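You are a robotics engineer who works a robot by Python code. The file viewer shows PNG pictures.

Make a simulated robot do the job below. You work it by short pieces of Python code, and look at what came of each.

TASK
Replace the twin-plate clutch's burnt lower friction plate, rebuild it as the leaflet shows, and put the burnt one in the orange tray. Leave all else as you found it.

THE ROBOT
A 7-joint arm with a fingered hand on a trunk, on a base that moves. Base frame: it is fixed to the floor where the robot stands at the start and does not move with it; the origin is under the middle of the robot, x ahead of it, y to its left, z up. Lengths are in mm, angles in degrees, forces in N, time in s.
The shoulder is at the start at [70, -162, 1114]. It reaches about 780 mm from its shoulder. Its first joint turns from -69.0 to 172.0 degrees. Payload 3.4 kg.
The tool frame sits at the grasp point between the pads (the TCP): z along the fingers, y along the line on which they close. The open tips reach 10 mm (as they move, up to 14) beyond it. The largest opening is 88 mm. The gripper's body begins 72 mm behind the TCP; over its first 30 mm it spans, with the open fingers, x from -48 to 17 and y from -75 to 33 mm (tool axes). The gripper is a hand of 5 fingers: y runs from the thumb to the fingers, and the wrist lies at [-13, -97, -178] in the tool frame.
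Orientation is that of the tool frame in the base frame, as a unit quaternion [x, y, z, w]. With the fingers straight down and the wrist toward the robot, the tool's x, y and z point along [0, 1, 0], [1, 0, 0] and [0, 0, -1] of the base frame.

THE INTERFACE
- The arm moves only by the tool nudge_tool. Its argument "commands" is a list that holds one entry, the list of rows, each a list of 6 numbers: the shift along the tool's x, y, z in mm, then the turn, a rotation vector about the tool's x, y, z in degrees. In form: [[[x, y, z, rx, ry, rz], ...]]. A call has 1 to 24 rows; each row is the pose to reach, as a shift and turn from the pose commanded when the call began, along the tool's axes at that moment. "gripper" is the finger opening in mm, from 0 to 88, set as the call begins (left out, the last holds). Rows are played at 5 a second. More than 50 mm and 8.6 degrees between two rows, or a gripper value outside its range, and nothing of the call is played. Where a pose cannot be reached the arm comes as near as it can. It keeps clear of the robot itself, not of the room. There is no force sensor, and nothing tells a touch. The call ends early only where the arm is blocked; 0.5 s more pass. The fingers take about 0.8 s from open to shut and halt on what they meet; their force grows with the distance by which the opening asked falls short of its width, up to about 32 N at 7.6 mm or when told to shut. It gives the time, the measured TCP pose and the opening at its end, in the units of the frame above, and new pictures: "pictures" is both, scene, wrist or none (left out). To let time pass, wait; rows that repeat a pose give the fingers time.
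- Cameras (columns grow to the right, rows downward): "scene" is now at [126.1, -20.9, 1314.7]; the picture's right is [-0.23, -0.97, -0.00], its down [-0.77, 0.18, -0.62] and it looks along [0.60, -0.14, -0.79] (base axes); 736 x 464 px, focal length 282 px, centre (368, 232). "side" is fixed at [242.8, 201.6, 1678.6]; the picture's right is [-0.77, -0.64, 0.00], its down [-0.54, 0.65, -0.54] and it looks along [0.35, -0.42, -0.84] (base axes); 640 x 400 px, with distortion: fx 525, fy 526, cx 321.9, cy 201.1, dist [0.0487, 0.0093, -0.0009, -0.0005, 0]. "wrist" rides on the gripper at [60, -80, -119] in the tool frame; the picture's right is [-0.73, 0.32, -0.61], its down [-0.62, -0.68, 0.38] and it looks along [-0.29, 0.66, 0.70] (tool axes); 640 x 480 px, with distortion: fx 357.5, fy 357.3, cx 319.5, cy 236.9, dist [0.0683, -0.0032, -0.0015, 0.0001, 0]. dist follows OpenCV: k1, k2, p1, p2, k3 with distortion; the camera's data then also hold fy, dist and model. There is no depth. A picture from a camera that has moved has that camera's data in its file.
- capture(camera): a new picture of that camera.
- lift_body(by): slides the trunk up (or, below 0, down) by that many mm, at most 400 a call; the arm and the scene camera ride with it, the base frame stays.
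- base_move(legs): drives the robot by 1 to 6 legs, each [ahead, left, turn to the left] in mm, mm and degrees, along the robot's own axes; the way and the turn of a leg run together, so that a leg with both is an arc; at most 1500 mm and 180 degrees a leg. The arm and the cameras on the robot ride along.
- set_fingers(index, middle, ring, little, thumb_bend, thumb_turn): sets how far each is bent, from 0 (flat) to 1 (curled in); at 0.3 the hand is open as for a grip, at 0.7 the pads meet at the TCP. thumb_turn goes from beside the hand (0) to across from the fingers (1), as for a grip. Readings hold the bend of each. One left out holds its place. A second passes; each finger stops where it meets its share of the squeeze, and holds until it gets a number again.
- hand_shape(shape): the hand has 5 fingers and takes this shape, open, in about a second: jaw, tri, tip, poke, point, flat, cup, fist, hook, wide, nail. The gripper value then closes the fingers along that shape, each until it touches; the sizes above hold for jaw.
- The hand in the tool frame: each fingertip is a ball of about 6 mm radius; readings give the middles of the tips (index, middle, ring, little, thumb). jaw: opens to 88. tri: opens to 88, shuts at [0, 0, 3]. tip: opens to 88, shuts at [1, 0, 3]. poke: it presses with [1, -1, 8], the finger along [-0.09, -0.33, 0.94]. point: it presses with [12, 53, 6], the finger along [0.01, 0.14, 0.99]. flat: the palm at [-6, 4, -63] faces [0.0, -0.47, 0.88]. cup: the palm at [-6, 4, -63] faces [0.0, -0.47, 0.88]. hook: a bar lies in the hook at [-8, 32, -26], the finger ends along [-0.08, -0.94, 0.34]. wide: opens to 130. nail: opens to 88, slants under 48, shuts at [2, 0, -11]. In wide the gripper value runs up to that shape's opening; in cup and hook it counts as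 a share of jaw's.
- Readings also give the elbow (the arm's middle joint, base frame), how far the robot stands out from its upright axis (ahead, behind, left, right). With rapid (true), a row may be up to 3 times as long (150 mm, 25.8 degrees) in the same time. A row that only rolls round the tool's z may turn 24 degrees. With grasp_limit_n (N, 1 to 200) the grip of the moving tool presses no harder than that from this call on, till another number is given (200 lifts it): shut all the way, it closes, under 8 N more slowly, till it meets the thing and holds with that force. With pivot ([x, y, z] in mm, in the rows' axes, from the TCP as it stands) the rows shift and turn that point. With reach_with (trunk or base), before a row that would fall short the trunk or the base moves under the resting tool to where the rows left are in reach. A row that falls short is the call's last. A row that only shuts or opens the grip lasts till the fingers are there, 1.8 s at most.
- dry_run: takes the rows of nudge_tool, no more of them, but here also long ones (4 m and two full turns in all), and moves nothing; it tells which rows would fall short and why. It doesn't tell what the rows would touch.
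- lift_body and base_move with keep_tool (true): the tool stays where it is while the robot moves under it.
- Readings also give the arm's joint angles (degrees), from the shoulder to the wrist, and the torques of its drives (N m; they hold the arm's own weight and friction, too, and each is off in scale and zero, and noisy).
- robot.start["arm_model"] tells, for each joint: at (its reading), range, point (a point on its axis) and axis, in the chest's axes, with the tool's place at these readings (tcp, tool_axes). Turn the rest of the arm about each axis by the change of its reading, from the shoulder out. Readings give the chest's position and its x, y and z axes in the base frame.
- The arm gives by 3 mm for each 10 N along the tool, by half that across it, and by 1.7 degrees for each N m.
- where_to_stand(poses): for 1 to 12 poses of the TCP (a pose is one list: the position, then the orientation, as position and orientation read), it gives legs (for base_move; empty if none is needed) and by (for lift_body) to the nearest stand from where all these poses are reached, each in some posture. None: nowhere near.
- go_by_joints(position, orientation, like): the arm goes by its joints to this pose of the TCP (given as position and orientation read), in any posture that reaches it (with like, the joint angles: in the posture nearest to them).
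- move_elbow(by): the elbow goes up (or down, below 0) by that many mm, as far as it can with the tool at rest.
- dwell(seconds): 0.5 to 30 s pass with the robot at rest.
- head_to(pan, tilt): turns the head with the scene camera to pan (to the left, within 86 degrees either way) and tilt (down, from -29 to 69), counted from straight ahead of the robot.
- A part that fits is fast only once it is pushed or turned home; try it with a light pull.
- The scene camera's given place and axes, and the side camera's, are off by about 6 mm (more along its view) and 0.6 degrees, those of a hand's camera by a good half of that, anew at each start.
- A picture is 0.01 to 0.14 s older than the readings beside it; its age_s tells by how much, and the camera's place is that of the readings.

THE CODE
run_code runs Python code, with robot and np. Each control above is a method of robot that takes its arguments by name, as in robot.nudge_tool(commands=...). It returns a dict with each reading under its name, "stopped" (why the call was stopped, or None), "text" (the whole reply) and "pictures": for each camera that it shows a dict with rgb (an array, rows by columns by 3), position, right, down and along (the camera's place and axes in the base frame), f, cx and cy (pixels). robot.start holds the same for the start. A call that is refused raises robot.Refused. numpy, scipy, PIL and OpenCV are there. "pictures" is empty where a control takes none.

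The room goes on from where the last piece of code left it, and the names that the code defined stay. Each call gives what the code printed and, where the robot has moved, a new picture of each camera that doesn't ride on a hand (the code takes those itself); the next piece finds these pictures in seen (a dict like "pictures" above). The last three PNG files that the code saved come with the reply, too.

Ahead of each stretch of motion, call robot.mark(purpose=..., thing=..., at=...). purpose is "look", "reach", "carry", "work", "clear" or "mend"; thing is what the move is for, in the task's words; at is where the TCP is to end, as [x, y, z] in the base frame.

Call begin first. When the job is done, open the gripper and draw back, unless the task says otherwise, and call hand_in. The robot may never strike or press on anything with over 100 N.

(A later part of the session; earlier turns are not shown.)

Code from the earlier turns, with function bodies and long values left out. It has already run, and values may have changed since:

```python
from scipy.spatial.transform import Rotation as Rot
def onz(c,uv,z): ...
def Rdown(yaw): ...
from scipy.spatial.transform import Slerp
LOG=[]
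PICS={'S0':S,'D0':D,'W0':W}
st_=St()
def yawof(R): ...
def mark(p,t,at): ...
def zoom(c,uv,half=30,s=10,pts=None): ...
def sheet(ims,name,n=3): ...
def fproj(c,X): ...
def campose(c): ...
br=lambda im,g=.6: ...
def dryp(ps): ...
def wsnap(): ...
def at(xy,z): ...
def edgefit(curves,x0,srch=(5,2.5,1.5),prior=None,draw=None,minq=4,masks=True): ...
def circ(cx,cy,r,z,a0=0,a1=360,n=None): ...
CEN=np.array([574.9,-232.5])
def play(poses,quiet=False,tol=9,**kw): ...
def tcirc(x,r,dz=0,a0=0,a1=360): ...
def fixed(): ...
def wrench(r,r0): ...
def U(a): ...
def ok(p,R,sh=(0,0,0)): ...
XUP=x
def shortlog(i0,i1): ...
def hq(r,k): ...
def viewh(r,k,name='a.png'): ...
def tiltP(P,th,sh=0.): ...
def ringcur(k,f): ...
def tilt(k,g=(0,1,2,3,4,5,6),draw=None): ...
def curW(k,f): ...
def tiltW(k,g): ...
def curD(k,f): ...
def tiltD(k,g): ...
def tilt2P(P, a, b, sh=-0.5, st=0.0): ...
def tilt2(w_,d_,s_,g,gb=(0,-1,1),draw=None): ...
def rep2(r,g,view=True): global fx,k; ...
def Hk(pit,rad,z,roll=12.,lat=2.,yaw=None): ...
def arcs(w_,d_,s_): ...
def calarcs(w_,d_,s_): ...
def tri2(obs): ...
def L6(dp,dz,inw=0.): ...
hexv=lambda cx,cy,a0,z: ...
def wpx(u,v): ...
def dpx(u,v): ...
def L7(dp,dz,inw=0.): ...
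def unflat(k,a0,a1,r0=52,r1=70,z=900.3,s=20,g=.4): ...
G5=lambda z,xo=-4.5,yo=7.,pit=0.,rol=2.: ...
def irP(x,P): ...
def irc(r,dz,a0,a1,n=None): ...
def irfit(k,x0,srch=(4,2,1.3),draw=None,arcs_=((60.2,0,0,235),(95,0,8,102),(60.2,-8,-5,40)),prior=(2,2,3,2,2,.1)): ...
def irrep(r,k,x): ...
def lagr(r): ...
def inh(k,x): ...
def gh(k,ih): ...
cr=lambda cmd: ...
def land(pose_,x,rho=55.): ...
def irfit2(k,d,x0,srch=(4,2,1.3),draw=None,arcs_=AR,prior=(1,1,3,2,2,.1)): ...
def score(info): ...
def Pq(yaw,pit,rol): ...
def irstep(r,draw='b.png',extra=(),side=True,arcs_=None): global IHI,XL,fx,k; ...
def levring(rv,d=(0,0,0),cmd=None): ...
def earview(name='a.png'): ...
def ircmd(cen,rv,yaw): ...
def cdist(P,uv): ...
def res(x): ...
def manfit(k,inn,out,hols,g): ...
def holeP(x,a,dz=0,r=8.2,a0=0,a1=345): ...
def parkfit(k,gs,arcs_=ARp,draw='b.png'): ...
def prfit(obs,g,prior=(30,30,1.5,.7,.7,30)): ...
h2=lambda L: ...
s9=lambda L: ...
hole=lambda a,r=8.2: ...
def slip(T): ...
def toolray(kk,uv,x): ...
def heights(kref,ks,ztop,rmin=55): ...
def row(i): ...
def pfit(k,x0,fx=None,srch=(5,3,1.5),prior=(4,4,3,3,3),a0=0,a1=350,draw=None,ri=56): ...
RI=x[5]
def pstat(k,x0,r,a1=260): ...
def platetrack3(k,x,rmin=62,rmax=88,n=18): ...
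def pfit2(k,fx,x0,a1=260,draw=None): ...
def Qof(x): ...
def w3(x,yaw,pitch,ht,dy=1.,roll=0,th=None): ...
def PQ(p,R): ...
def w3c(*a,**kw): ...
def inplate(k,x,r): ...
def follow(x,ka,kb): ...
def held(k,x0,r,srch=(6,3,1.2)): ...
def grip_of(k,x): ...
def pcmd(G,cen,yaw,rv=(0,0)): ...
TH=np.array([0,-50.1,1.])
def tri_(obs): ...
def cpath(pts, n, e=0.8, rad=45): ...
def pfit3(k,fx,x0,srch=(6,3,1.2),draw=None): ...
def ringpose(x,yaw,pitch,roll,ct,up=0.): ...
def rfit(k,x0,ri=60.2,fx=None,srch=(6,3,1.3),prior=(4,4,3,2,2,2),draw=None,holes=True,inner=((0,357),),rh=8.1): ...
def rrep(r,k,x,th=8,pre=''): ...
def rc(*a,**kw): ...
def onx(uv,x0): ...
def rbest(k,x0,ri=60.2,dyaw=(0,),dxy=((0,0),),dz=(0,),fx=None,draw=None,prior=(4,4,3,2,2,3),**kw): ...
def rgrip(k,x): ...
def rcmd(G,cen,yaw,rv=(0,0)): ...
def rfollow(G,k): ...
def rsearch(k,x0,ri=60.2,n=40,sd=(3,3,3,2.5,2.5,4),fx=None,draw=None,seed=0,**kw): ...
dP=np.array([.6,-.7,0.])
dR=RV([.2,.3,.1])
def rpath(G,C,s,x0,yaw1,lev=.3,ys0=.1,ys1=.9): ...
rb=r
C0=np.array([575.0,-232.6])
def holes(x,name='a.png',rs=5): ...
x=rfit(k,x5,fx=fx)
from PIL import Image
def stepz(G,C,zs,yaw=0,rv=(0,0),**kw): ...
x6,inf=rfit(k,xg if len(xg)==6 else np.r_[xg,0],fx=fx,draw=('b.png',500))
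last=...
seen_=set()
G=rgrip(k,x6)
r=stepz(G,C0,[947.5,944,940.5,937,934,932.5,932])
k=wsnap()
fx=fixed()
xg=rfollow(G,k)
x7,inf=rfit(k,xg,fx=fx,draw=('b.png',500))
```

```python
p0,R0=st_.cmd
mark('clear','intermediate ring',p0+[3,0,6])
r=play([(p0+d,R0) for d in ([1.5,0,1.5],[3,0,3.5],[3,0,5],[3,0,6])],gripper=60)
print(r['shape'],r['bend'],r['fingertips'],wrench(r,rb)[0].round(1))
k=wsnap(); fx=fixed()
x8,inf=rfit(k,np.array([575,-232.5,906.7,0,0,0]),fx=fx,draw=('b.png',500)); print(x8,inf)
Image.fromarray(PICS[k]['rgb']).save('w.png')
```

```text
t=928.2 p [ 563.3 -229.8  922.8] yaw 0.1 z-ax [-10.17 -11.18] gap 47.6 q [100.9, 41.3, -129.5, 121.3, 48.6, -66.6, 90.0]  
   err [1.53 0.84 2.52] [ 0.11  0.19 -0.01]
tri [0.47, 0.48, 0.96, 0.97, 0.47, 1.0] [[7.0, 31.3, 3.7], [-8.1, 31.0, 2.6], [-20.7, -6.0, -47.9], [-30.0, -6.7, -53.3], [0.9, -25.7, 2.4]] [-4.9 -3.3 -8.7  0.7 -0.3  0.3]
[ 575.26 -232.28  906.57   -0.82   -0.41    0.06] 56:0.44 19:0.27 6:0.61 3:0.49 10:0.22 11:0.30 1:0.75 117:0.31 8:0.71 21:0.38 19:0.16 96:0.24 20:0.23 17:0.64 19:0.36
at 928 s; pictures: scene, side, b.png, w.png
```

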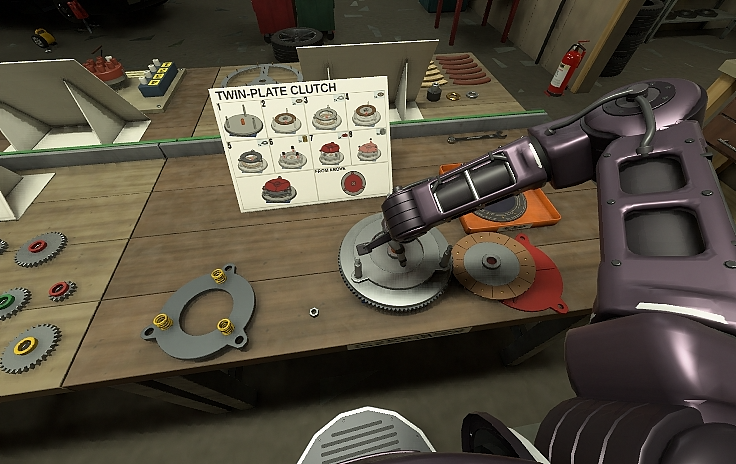

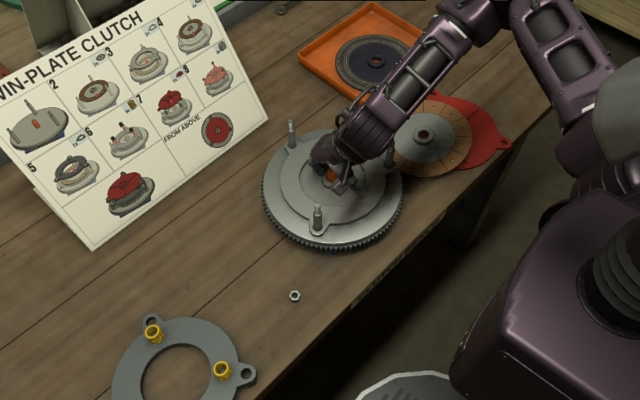

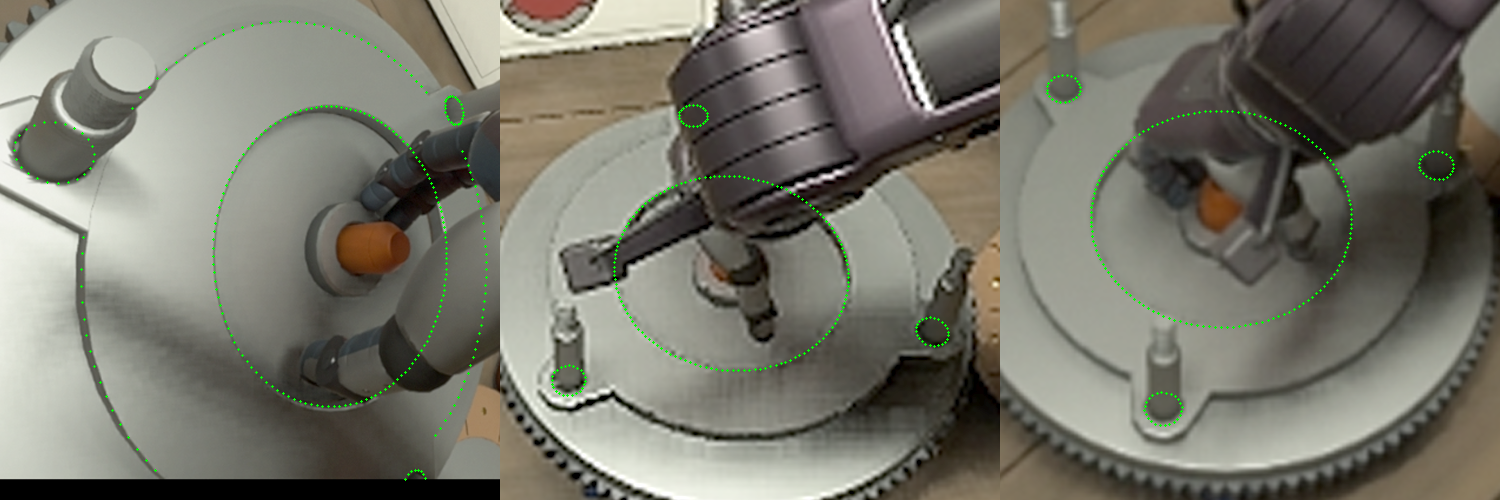

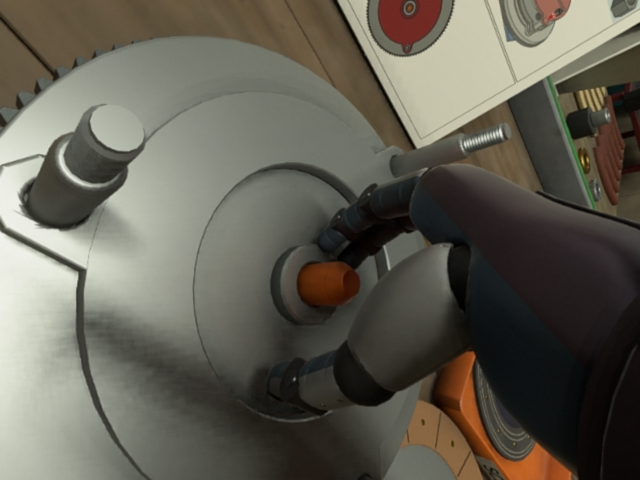

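```python
print(XUP,dP,dR)
sheet([br(zoom(PICS[fx[1]],(420,110),100,4),.8),br(zoom(PICS[fx[0]],(505,245),80,5),.8)],'a.png',2)
```

```text
[ 516.5  -444.45  867.45   -8.11    3.99] [ 0.6 -0.7  0. ] [[ 1.   -0.    0.01]
 [ 0.    1.   -0.  ]
 [-0.01  0.    1.  ]]
at 928 s; pictures: a.png
```

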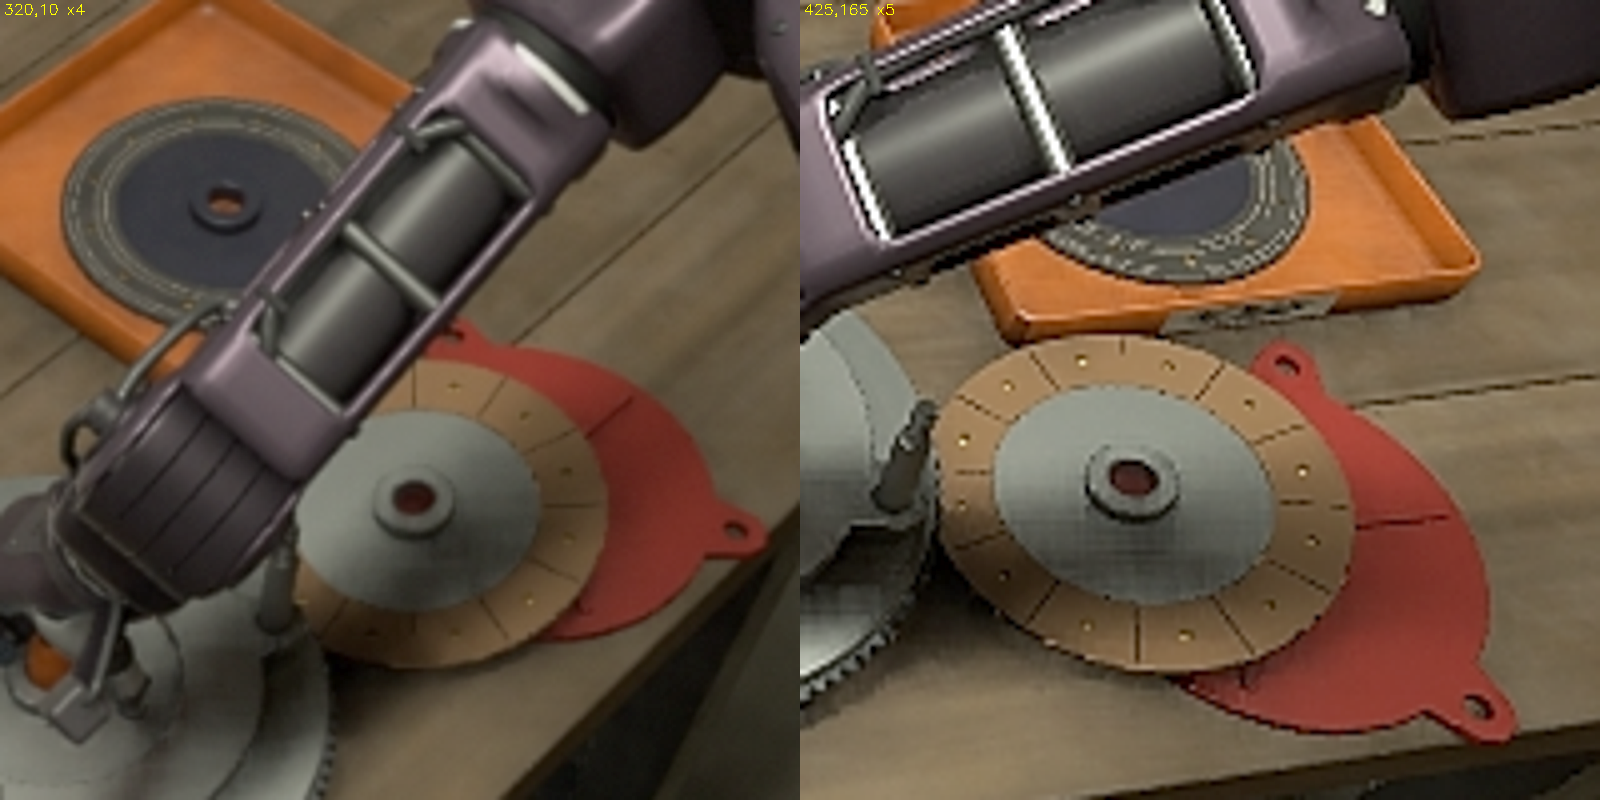

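```python
S_,D_=fx
cur=[(S_,lambda x:tcirc(x,92,0,-170,40)),(S_,lambda x:tcirc(x,92,0,130,190)),(S_,lambda x:tcirc(x,RI,0,0,350)),(S_,lambda x:tcirc(x,10.2,8,0,350)),
     (D_,lambda x:tcirc(x,92,0,130,300)),(D_,lambda x:tcirc(x,RI,0,110,310)),(D_,lambda x:tcirc(x,10.2,8,0,350))]
xu,inf=edgefit(cur,np.array([513,-446.5,871.6,-8.9,4.6]),srch=(3,2,1.2),prior=[5,5,5,3,3],minq=2,draw=('b.png',700)); print(xu,inf)
c=PICS[S_]
for nm,uv,z in (('tray near-left top',(425+(1020-800)/5,165+322/5),872),('tray near-right top',(425+(1478-800)/5,165+262/5),872),('tray nl bottom',(425+(1015-800)/5,165+342/5),850),('cover ear1',(425+(1285-800)/5,165+365/5),859),('cover ear2',(425+(1478-800)/5,165+707/5),859)):
    print(nm,onz(c,np.array(uv),z))
d=PICS[D_]
P=np.vstack([circ(CEN[0],CEN[1],r_,z_,0,355,72) for r_,z_ in((125,894.6),(135,880))])
sheet([br(zoom(d,(335,200),80,5,pts=fproj(d,P)),.8),br(zoom(c,(410,265),80,5,pts=fproj(c,P)),.7)],'a.png',2)
print(TH)
```

```text
[ 515.74 -445.82  868.82   -8.42    4.49] 41:0.12 11:0.22 69:0.28 70:0.20 34:0.18 39:0.27 70:0.16
tray near-left top [ 613.82 -437.88  872.  ]
tray near-right top [ 597.35 -686.9   872.  ]
tray nl bottom [ 616.99 -443.4   850.  ]
cover ear1 [ 567.41 -563.32  859.  ]
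cover ear2 [ 387.39 -543.24  859.  ]
[  0.  -50.1   1. ]
at 928 s; pictures: b.png, a.png
```

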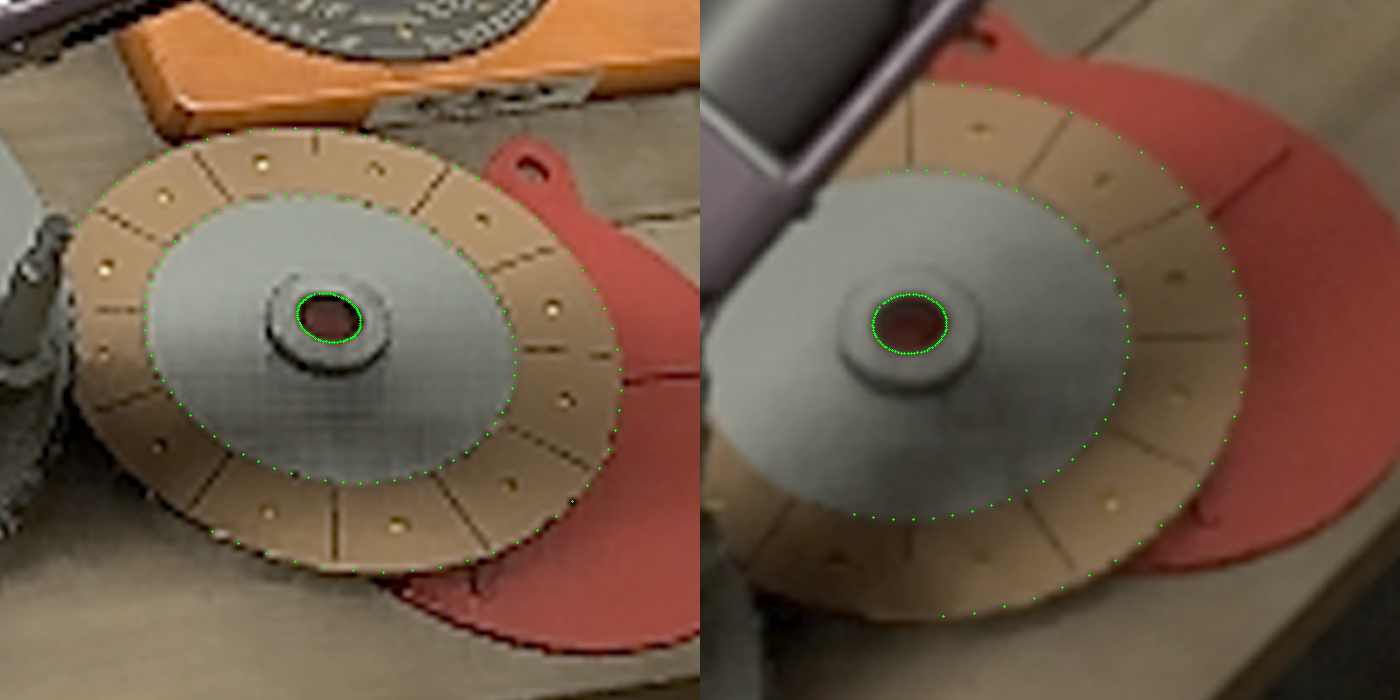

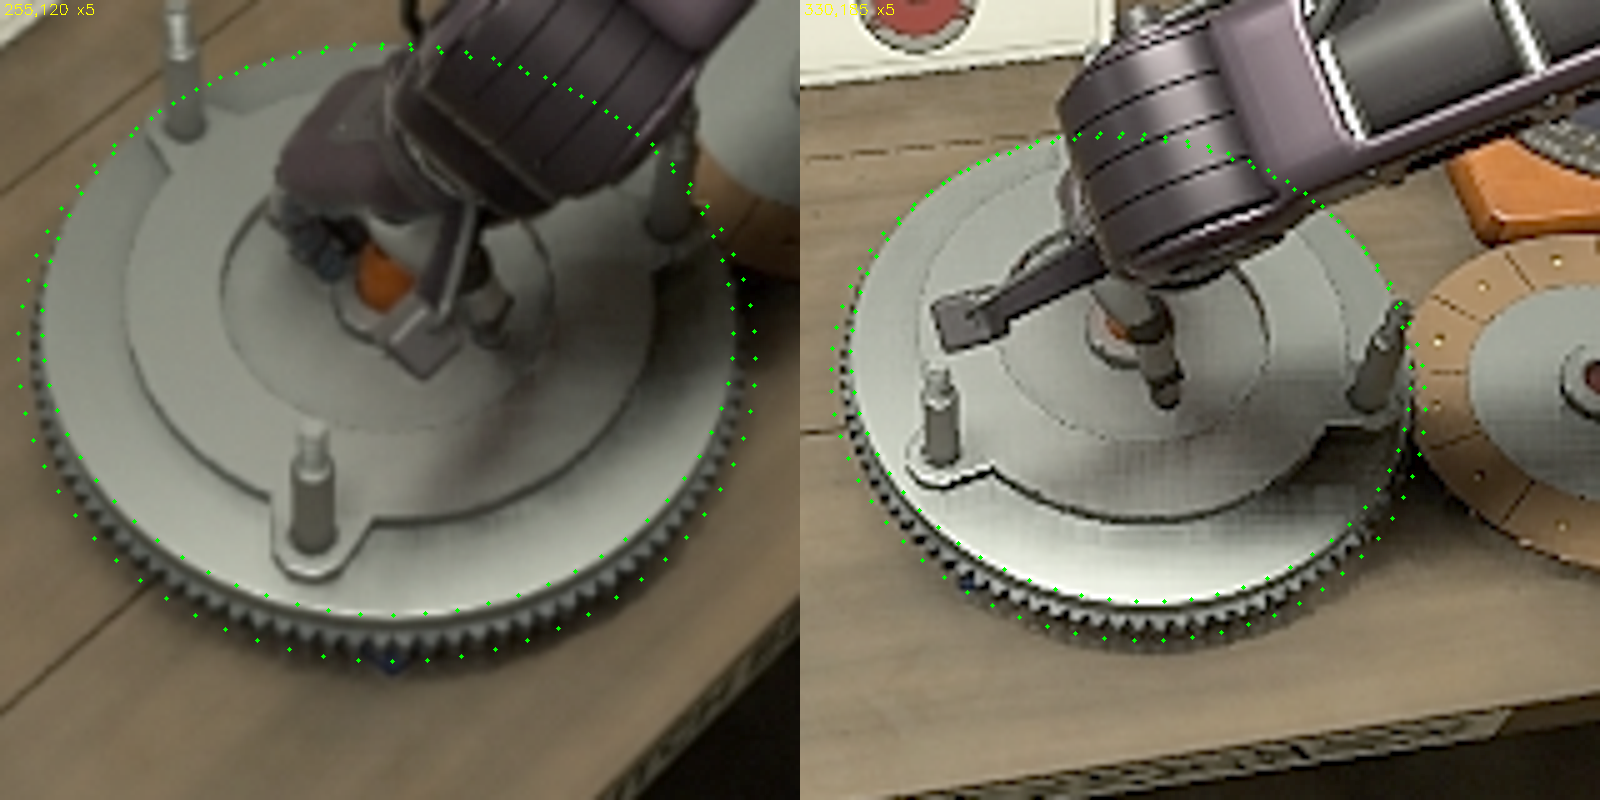

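```python
XUP=xu.copy(); YU=-50
tg=w3c(XUP,YU,2.4,24,1.5); print(tg[0],yawof(tg[1]))
p0=st_.cmd[0]
C,s=cpath([p0,[p0[0],p0[1],1003],[556,-400,1003],tg[0]+[3,8,45],tg[0]],20,.7,45)
sl=Slerp([0,1],Rot.from_matrix([st_.cmd[1],tg[1]]))
def sst(u,a=0,b=1): u=np.clip((u-a)/(b-a),0,1); return u*u*(3-2*u)
ps=[(c_,sl(sst(u,.08,.9)).as_matrix()) for c_,u in zip(C,s)]
F=np.array([[7,49,2],[-8,50,3],[0,-50,1.]])
for p_,R_ in ps:
    W=F@R_.T+p_; print(p_.round(0),round(yawof(R_)),W.round(0).tolist())
print(dryp(ps)[:300])
print(dryp([w3c(XUP,YU,2.4,3,1.5)])[:200])
for yw in(-45,-50,-55,-60,-65):
    print(yw,[ok(at(CEN[:2]+50*U(yw)[:2],z),Rdown(yw)) for z in(1005,935)])
```

```text
[ 550.22 -481.05  894.6 ] -50.196695474849456
[ 562. -231.  928.] 0 [[609.0, -224.0, 916.0], [611.0, -239.0, 917.0], [512.0, -231.0, 936.0]]
[ 562. -231.  939.] 0 [[609.0, -224.0, 927.0], [611.0, -239.0, 928.0], [512.0, -231.0, 947.0]]
[ 562. -231.  953.] 0 [[609.0, -224.0, 941.0], [611.0, -239.0, 942.0], [512.0, -231.0, 961.0]]
[ 562. -232.  969.] -1 [[609.0, -225.0, 958.0], [611.0, -240.0, 959.0], [512.0, -231.0, 977.0]]
[ 562. -238.  987.] -2 [[609.0, -234.0, 976.0], [610.0, -248.0, 977.0], [512.0, -237.0, 995.0]]
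[ 561. -255. 1000.] -5 [[609.0, -252.0, 989.0], [609.0, -267.0, 991.0], [512.0, -251.0, 1007.0]]
[ 560. -277. 1003.] -9 [[609.0, -278.0, 993.0], [608.0, -293.0, 995.0], [511.0, -269.0, 1009.0]]
[ 559. -301. 1003.] -14 [[608.0, -306.0, 994.0], [605.0, -321.0, 996.0], [511.0, -289.0, 1008.0]]
[ 559. -325. 1003.] -20 [[606.0, -336.0, 995.0], [602.0, -350.0, 997.0], [512.0, -309.0, 1007.0]]
[ 558. -350. 1003.] -26 [[604.0, -366.0, 996.0], [599.0, -380.0, 998.0], [513.0, -329.0, 1005.0]]
[ 557. -375. 1001.] -32 [[602.0, -396.0, 996.0], [595.0, -409.0, 998.0], [514.0, -349.0, 1003.0]]
[ 556. -399.  995.] -38 [[599.0, -424.0, 991.0], [590.0, -436.0, 993.0], [516.0, -368.0, 995.0]]
[ 555. -420.  984.] -43 [[596.0, -448.0, 981.0], [586.0, -460.0, 982.0], [518.0, -386.0, 983.0]]
[ 555. -438.  970.] -46 [[593.0, -469.0, 968.0], [583.0, -480.0, 969.0], [520.0, -402.0, 969.0]]
[ 554. -453.  956.] -49 [[591.0, -485.0, 954.0], [581.0, -496.0, 955.0], [521.0, -416.0, 954.0]]
[ 553. -464.  941.] -50 [[590.0, -498.0, 939.0], [579.0, -508.0, 940.0], [521.0, -426.0, 938.0]]
[ 552. -472.  926.] -50 [[589.0, -506.0, 924.0], [578.0, -516.0, 925.0], [520.0, -434.0, 923.0]]
[ 551. -477.  913.] -50 [[588.0, -511.0, 911.0], [577.0, -521.0, 912.0], [519.0, -439.0, 910.0]]
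[ 551. -480.  902.] -50 [[587.0, -513.0, 900.0], [576.0, -523.0, 901.0], [519.0, -441.0, 900.0]]
[ 550. -481.  895.] -50 [[587.0, -515.0, 893.0], [576.0, -525.0, 894.0], [518.0, -443.0, 892.0]]
every row is in reach
fingertips at the last pose, as now bent (base frame): [[578.0, -505.0, 891.0], [566.0, -514.0, 893.0], [536.0, -484.0, 944.0], [528.0, -489.0, 950.0], [528.0, -455.0, 892.0]]
every row is in reach
fingertips at the last pose, as now bent (base frame): [[577.0, -508.0, 870.0], [564.0, -517.0, 872.0], [534.0, -488.0, 923.0], [526.0, -493.0, 930.0], [526.0, -458.0, 871.0]]
-45 ['.', '.']
-50 ['.', '.']
-55 ['.', '.']
-60 ['.', '.']
-65 ['.', '.']
at 928 s; pictures: scene, side
```

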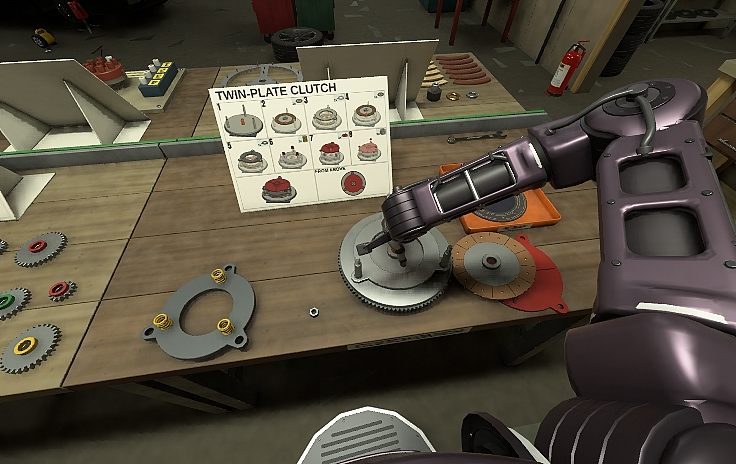

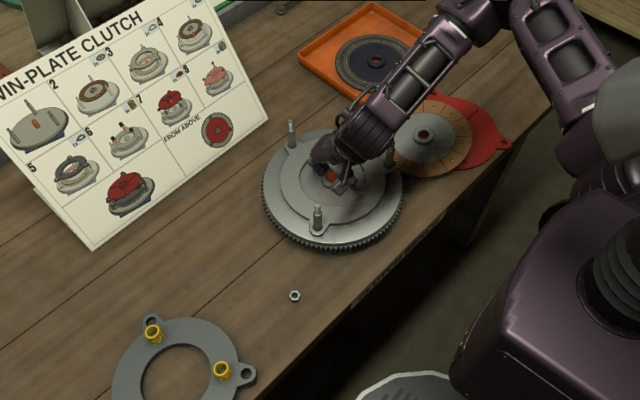

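```python
mark('reach','upper friction plate',tg[0])
r=play(ps,gripper=88)
rb=r; k=wsnap(); fx=fixed()
xa,inf=pfit(k,XUP,None,ri=RI,srch=(8,4,2,1.2),draw=('b.png',800)); print(xa,inf); inplate(k,xa,r)
p,R=campose(PICS[k]); print(p-st_.cmd[0],np.degrees(Rot.from_matrix(R@st_.cmd[1].T).as_rotvec()))
Image.fromarray(PICS[k]['rgb']).save('w.png')
```

```text
t=933.6 p [ 551.1 -481.1  894.4] yaw -50.0 z-ax [-6.19 -6.38] gap 82.5 q [96.7, 68.9, -131.8, 107.8, 39.9, -70.9, 107.2]  
   err [ 0.88 -0.05 -0.2 ] [0.38 0.49 0.15]
[ 515.68 -445.22  868.83   -8.94    4.54] 16:0.29 26:0.16 48:0.38
W468 rad [103.  102.7] thumb xy [0.4 1.6] h [18.2 17.9 23.9] tips [[6.3, 50.1, 2.4], [-8.1, 49.8, 2.7], [-0.3, -51.2, 1.8]] gap 82.5 t 933.6
[ 1.9  -0.31  0.47] [0.25 0.42 0.01]
at 934 s; pictures: scene, side, b.png, w.png
```

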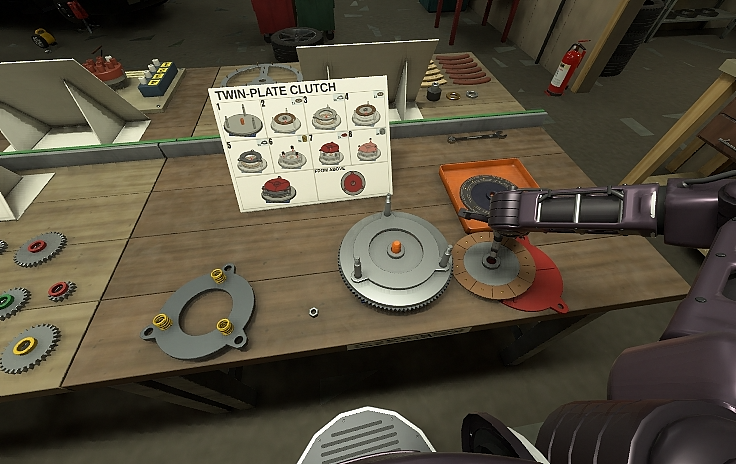

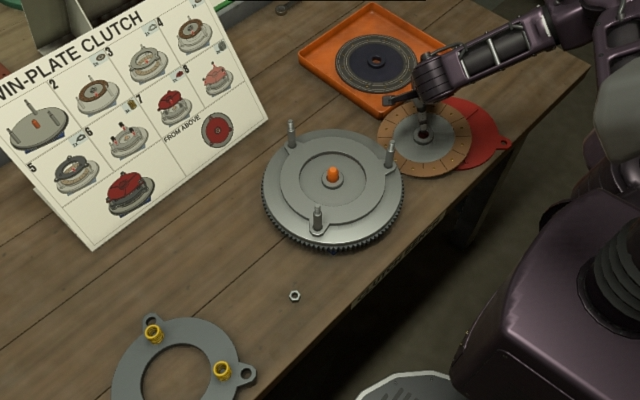

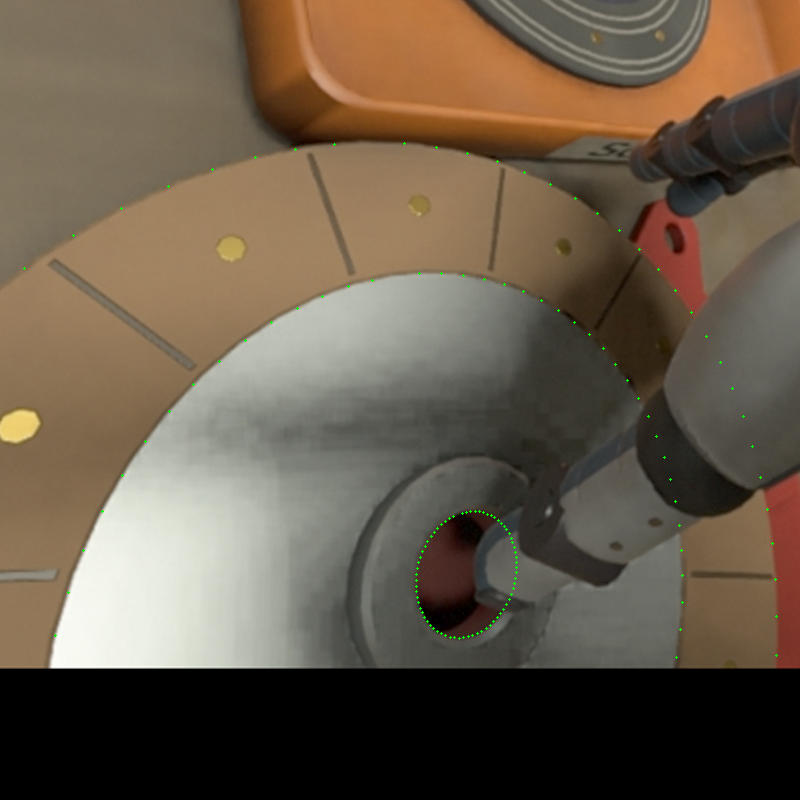

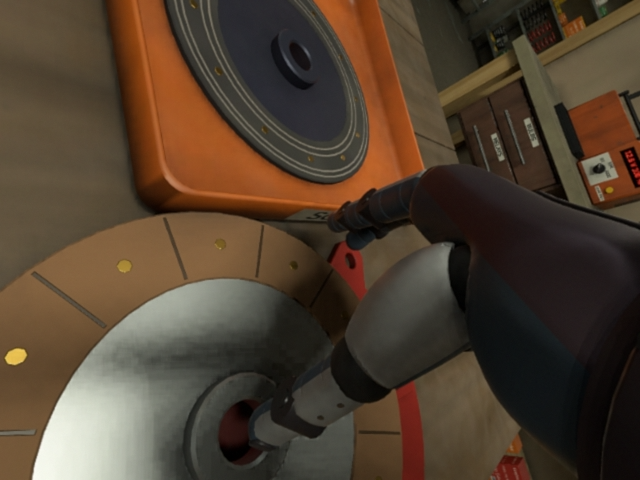

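```python
XUP=(xa+xu)/2; XUP[:3]=xa[:3]
dP=p-st_.cmd[0]; dR=R@st_.cmd[1].T; TH=np.array([0,-50.6,1.4])
mark('reach','upper friction plate',w3c(XUP,YU,2.3,2.5,dy=1.5)[0])
r=play([w3c(XUP,YU,2.3,h,dy=1.5) for h in (19,13,8,4.5,2.5)],quiet=True); k=wsnap(); x1=held(k,XUP,r,(4,2,1.2)); print(np.round(wrench(r,rb)[0][:3],1))
Image.fromarray(br(PICS[k]['rgb'],.8)).resize((1280,960),Image.LANCZOS).save('b.png')
```

```text
[ 515.4 -444.8  868.6   -8.9    4.5] 17:0.25 22:0.20 33:0.22 ct [  0.81 -51.45   3.29] n [-0.  -2.7] [0.3, 0.3, 0.95, 0.96, 0.34, 0.97]
W469 rad [101.6 101.6] thumb xy [-1.1  0.3] h [-3.9 -4.2  1.5] tips [[6.3, 50.1, 2.4], [-8.1, 49.8, 2.7], [-0.3, -51.2, 1.8]] gap 82.5 t 934.9
[-3.6 -1.6  2.4]
at 935 s; pictures: scene, side, b.png
```

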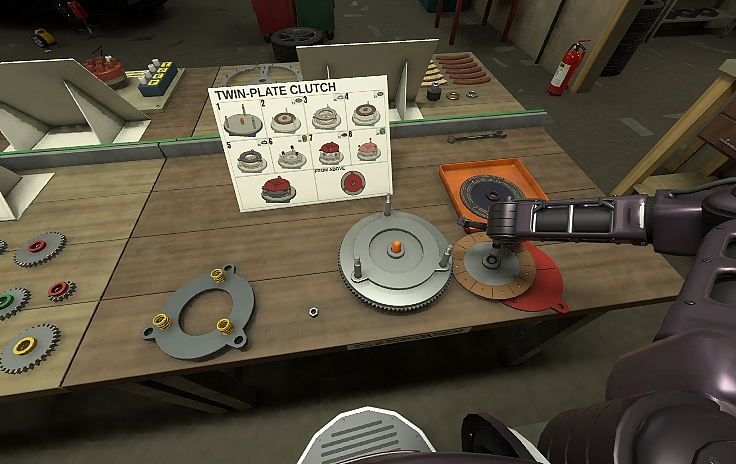

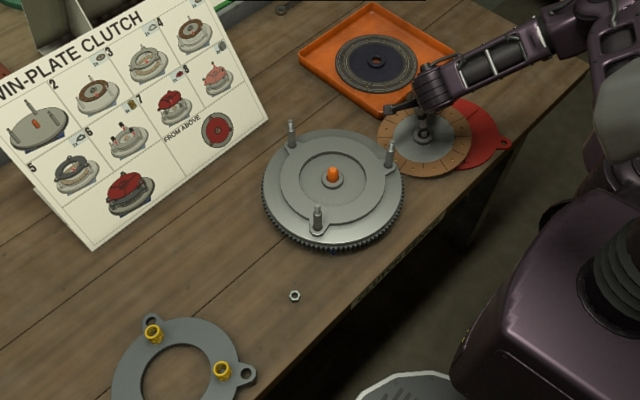

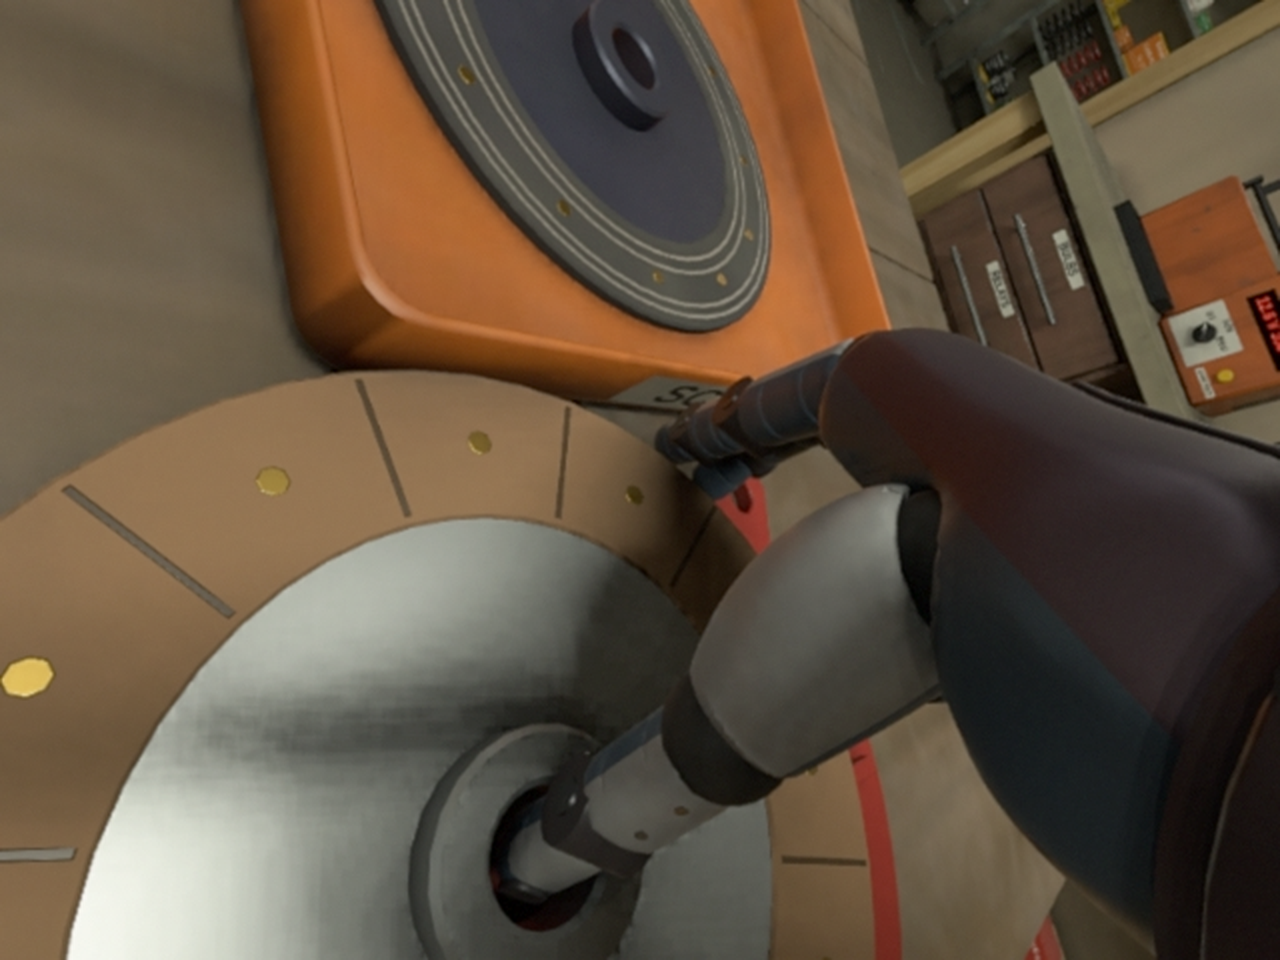

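```python
r=play([st_.cmd]*5,gripper=0,grasp_limit_n=15,quiet=True); k0=wsnap(); x2=held(k0,x1,r,(5,3,1.2)); print(np.round(wrench(r,rb)[0][:3],1))
if r['bend'][2]>=.97 and r['finger_gap']>70:
    G=grip_of(k0,x2); mark('carry','upper friction plate',pcmd(G,at(CEN,933),-55)[0])
    p0,R0=st_.cmd; u=U(-105); u=np.r_[u[:2],0]
    r=play([(p0+u*a+[0,0,b],R0) for a,b in ((1,2),(3.5,5.5),(7,10.5),(10,16),(11.5,21),(12,24))],quiet=True); k=wsnap(); x3=held(k,follow(x2,k0,k),r); print(follow(x2,k0,k))
    Image.fromarray(br(PICS[k]['rgb'],.8)).resize((1280,960),Image.LANCZOS).save('b.png')
```

```text
[ 516.6 -446.2  868.9   -9.4    4.4] 19:0.25 26:0.23 13:0.36 ct [  0.91 -48.63   3.68] n [ 0.1 -3.2] [0.35, 0.34, 1.0, 1.0, 0.42, 0.98]
W470 rad [93.7 94.2] thumb xy [0.5 5.8] h [-5.1 -4.5  0.6] tips [[6.7, 45.0, 3.5], [-6.3, 45.4, 2.9], [1.4, -42.9, 2.8]] gap 74.8 t 936.7
[-4.  -3.8  5.1]
[ 514.9 -460.2  889.1  -12.9    6. ] 16:0.39 26:0.21 18:0.19 ct [  1.31 -47.69   5.37] n [ 3.6 -4.3] [0.34, 0.35, 1.0, 1.0, 0.43, 0.97]
W471 rad [92.7 93.5] thumb xy [0.8 5.8] h [-4.8 -5.2  3.3] tips [[6.7, 45.0, 3.5], [-8.5, 45.4, 2.9], [2.3, -42.2, 1.7]] gap 73.8 t 938.2
[ 514.18 -459.5   890.76   -9.8     4.04]
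at 938 s; pictures: scene, side, b.png
```

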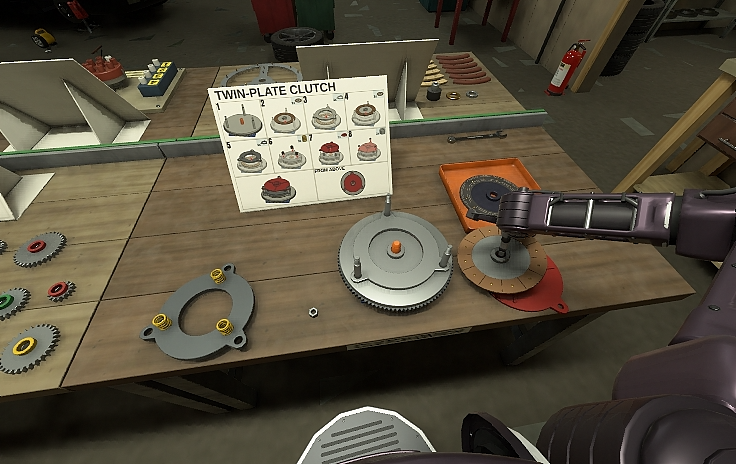

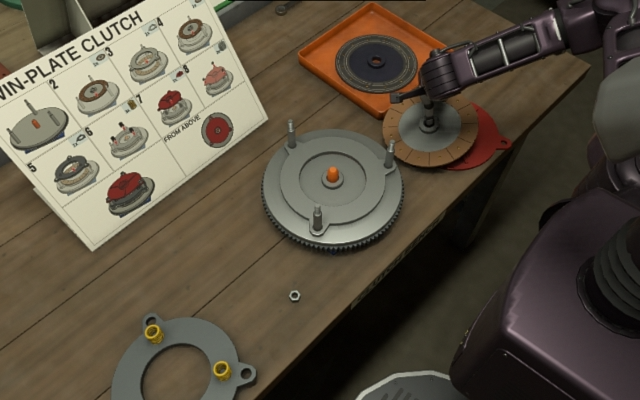

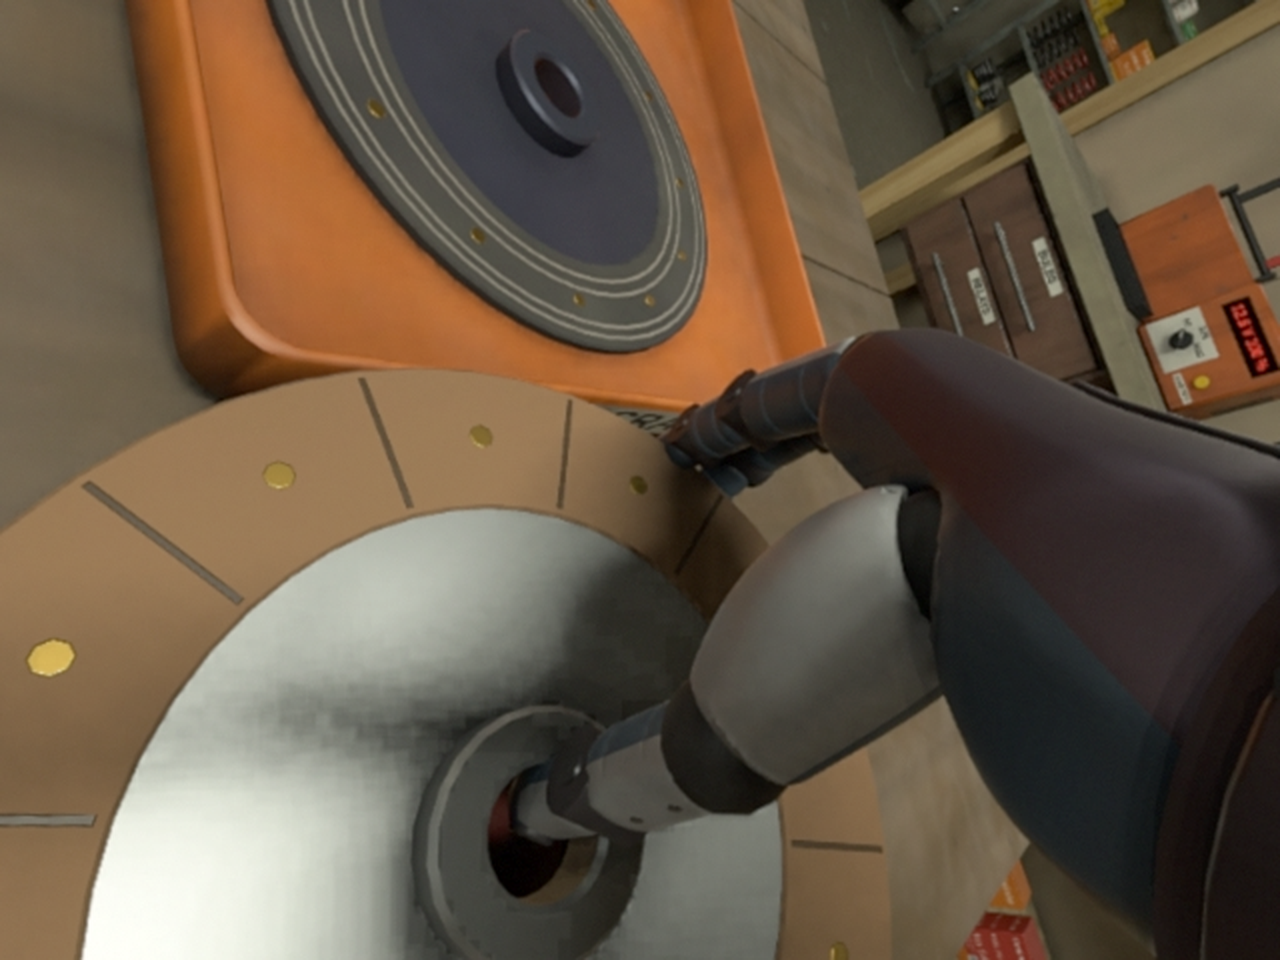

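```python
G=grip_of(k,x3)
C,s=cpath([x3[:3],[516,-459,930],[521,-446,962]],8,.6,30)
ps=[pcmd(G,c_,-50-3*u,x3[3:5]*(1-sst(u,0,.95))) for c_,u in zip(C,s)]
print(np.degrees(Rot.from_matrix(pcmd(G,x3[:3],-50,x3[3:5])[1]@st_.cmd[1].T).as_rotvec()),pcmd(G,x3[:3],-50,x3[3:5])[0]-st_.cmd[0])
print(dryp(ps).split('fingertips')[0])
ka=k; r=play(ps,quiet=True); k=wsnap(); x4=held(k,follow(x3,ka,k),r)
Image.fromarray(br(PICS[k]['rgb'],.8)).resize((1280,960),Image.LANCZOS).save('b.png')
```

```text
[-0.03 -0.08 -0.34] [-0.23 -0.17  0.06]
every row is in reach

[ 521.2 -447.6  964.     2.9   -1.6] 5:0.20 1:0.49 15:0.22 ct [  0.58 -47.38   5.89] n [ 0.6 -3.1] [0.34, 0.35, 1.0, 1.0, 0.43, 0.98]
W472 rad [92.6 93.2] thumb xy [-0.5  6. ] h [-2.6 -2.2  3.4] tips [[6.7, 45.0, 3.5], [-8.5, 45.4, 2.9], [0.1, -41.6, 2.2]] gap 73.6 t 940.2
at 940 s; pictures: scene, side, b.png
```

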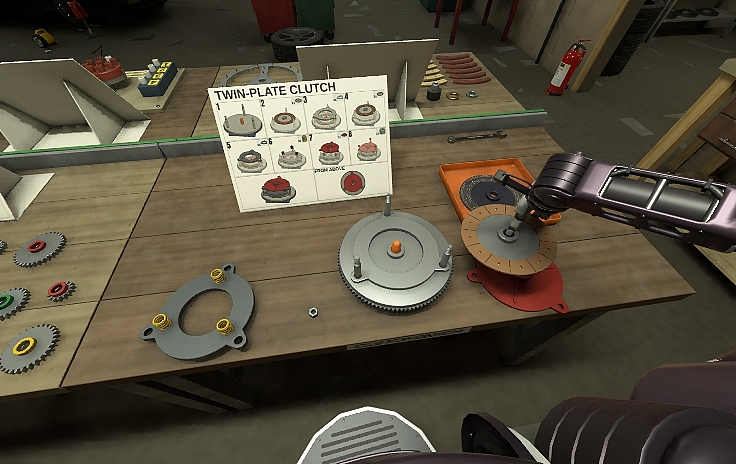

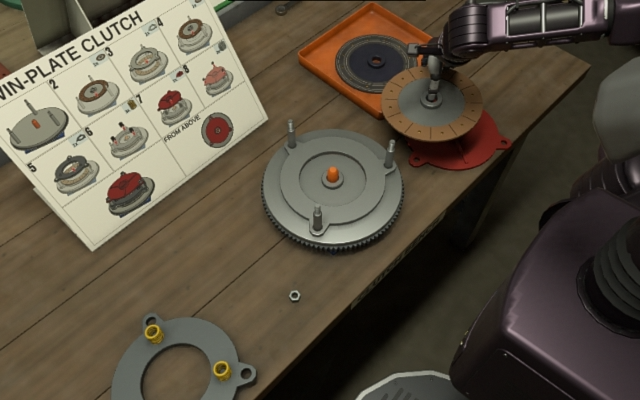

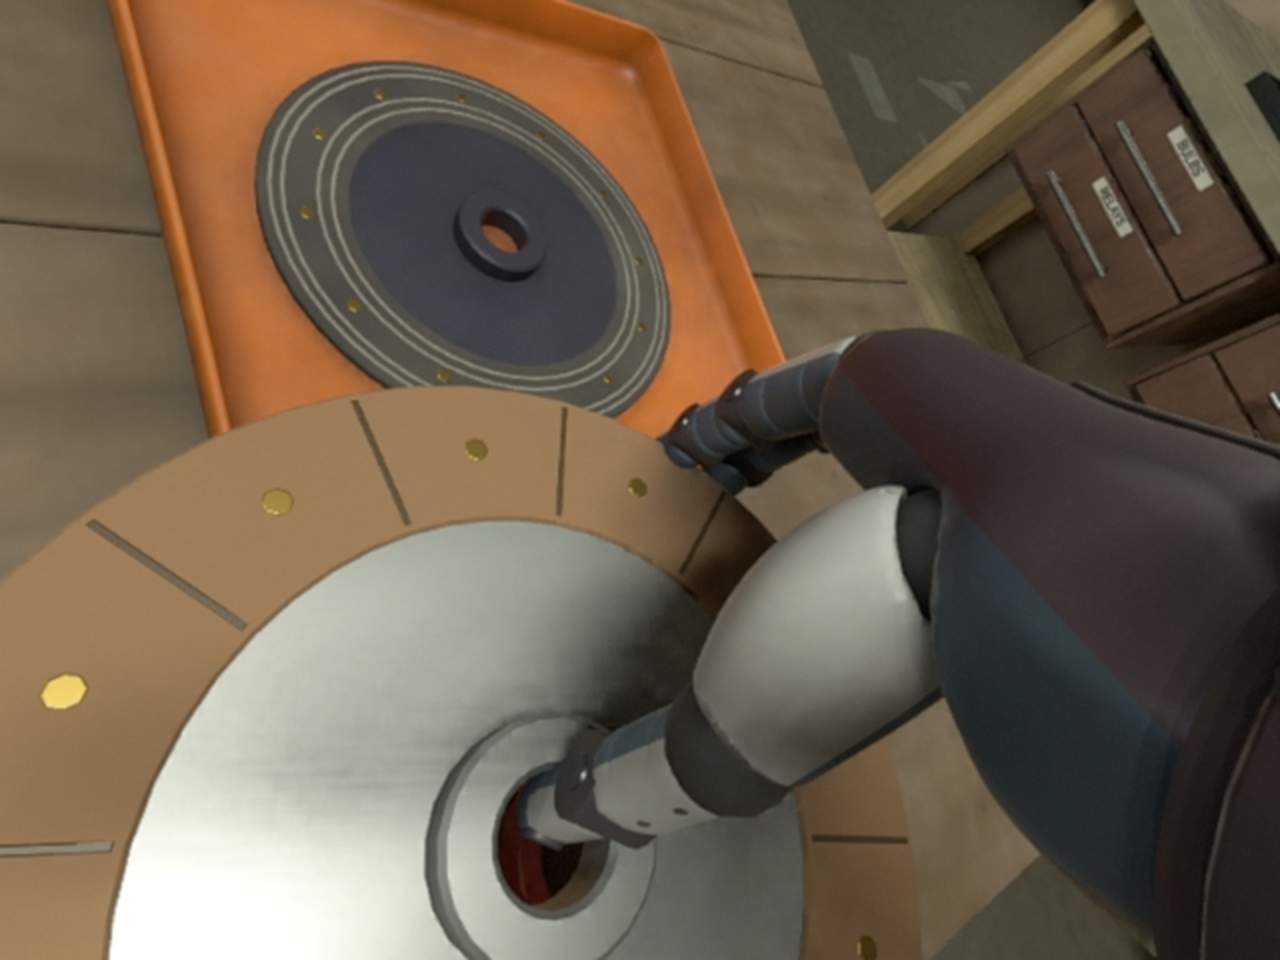

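```python
fx=fixed()
x4b,inf=pfit2(k,fx,x4,a1=350); print(x4b,inf)
x4c=held(k,x4b,r)
x4d,inf=pfit3(k,fx,x4c,draw=('b.png',500)); print(x4d,inf); inplate(k,x4d,r)
```

```text
[ 519.25 -448.8   963.77   -2.99    2.5 ] 18:0.28 24:0.15 13:0.28 65:0.24 66:0.34
[ 519.3 -448.8  963.9   -2.8    2.6] 17:0.26 24:0.14 13:0.11 ct [ -1.71 -47.52   5.83] n [ 7.4 -5.1] [0.34, 0.35, 1.0, 1.0, 0.43, 0.98]
W472 rad [92.8 93. ] thumb xy [1.3 6.2] h [-4.9 -6.3  3.3] tips [[6.7, 45.0, 3.5], [-8.5, 45.4, 2.9], [0.1, -41.6, 2.2]] gap 73.6 t 940.2
[ 519.37 -448.92  963.96   -2.57    2.86] 17:0.34 24:0.19 14:0.22 67:0.37 66:0.27 29:0.19 28:0.41
W472 rad [92.7 92.9] thumb xy [1.3 6.1] h [-4.5 -5.9  3.2] tips [[6.7, 45.0, 3.5], [-8.5, 45.4, 2.9], [0.1, -41.6, 2.2]] gap 73.6 t 940.2
at 940 s; pictures: b.png
```

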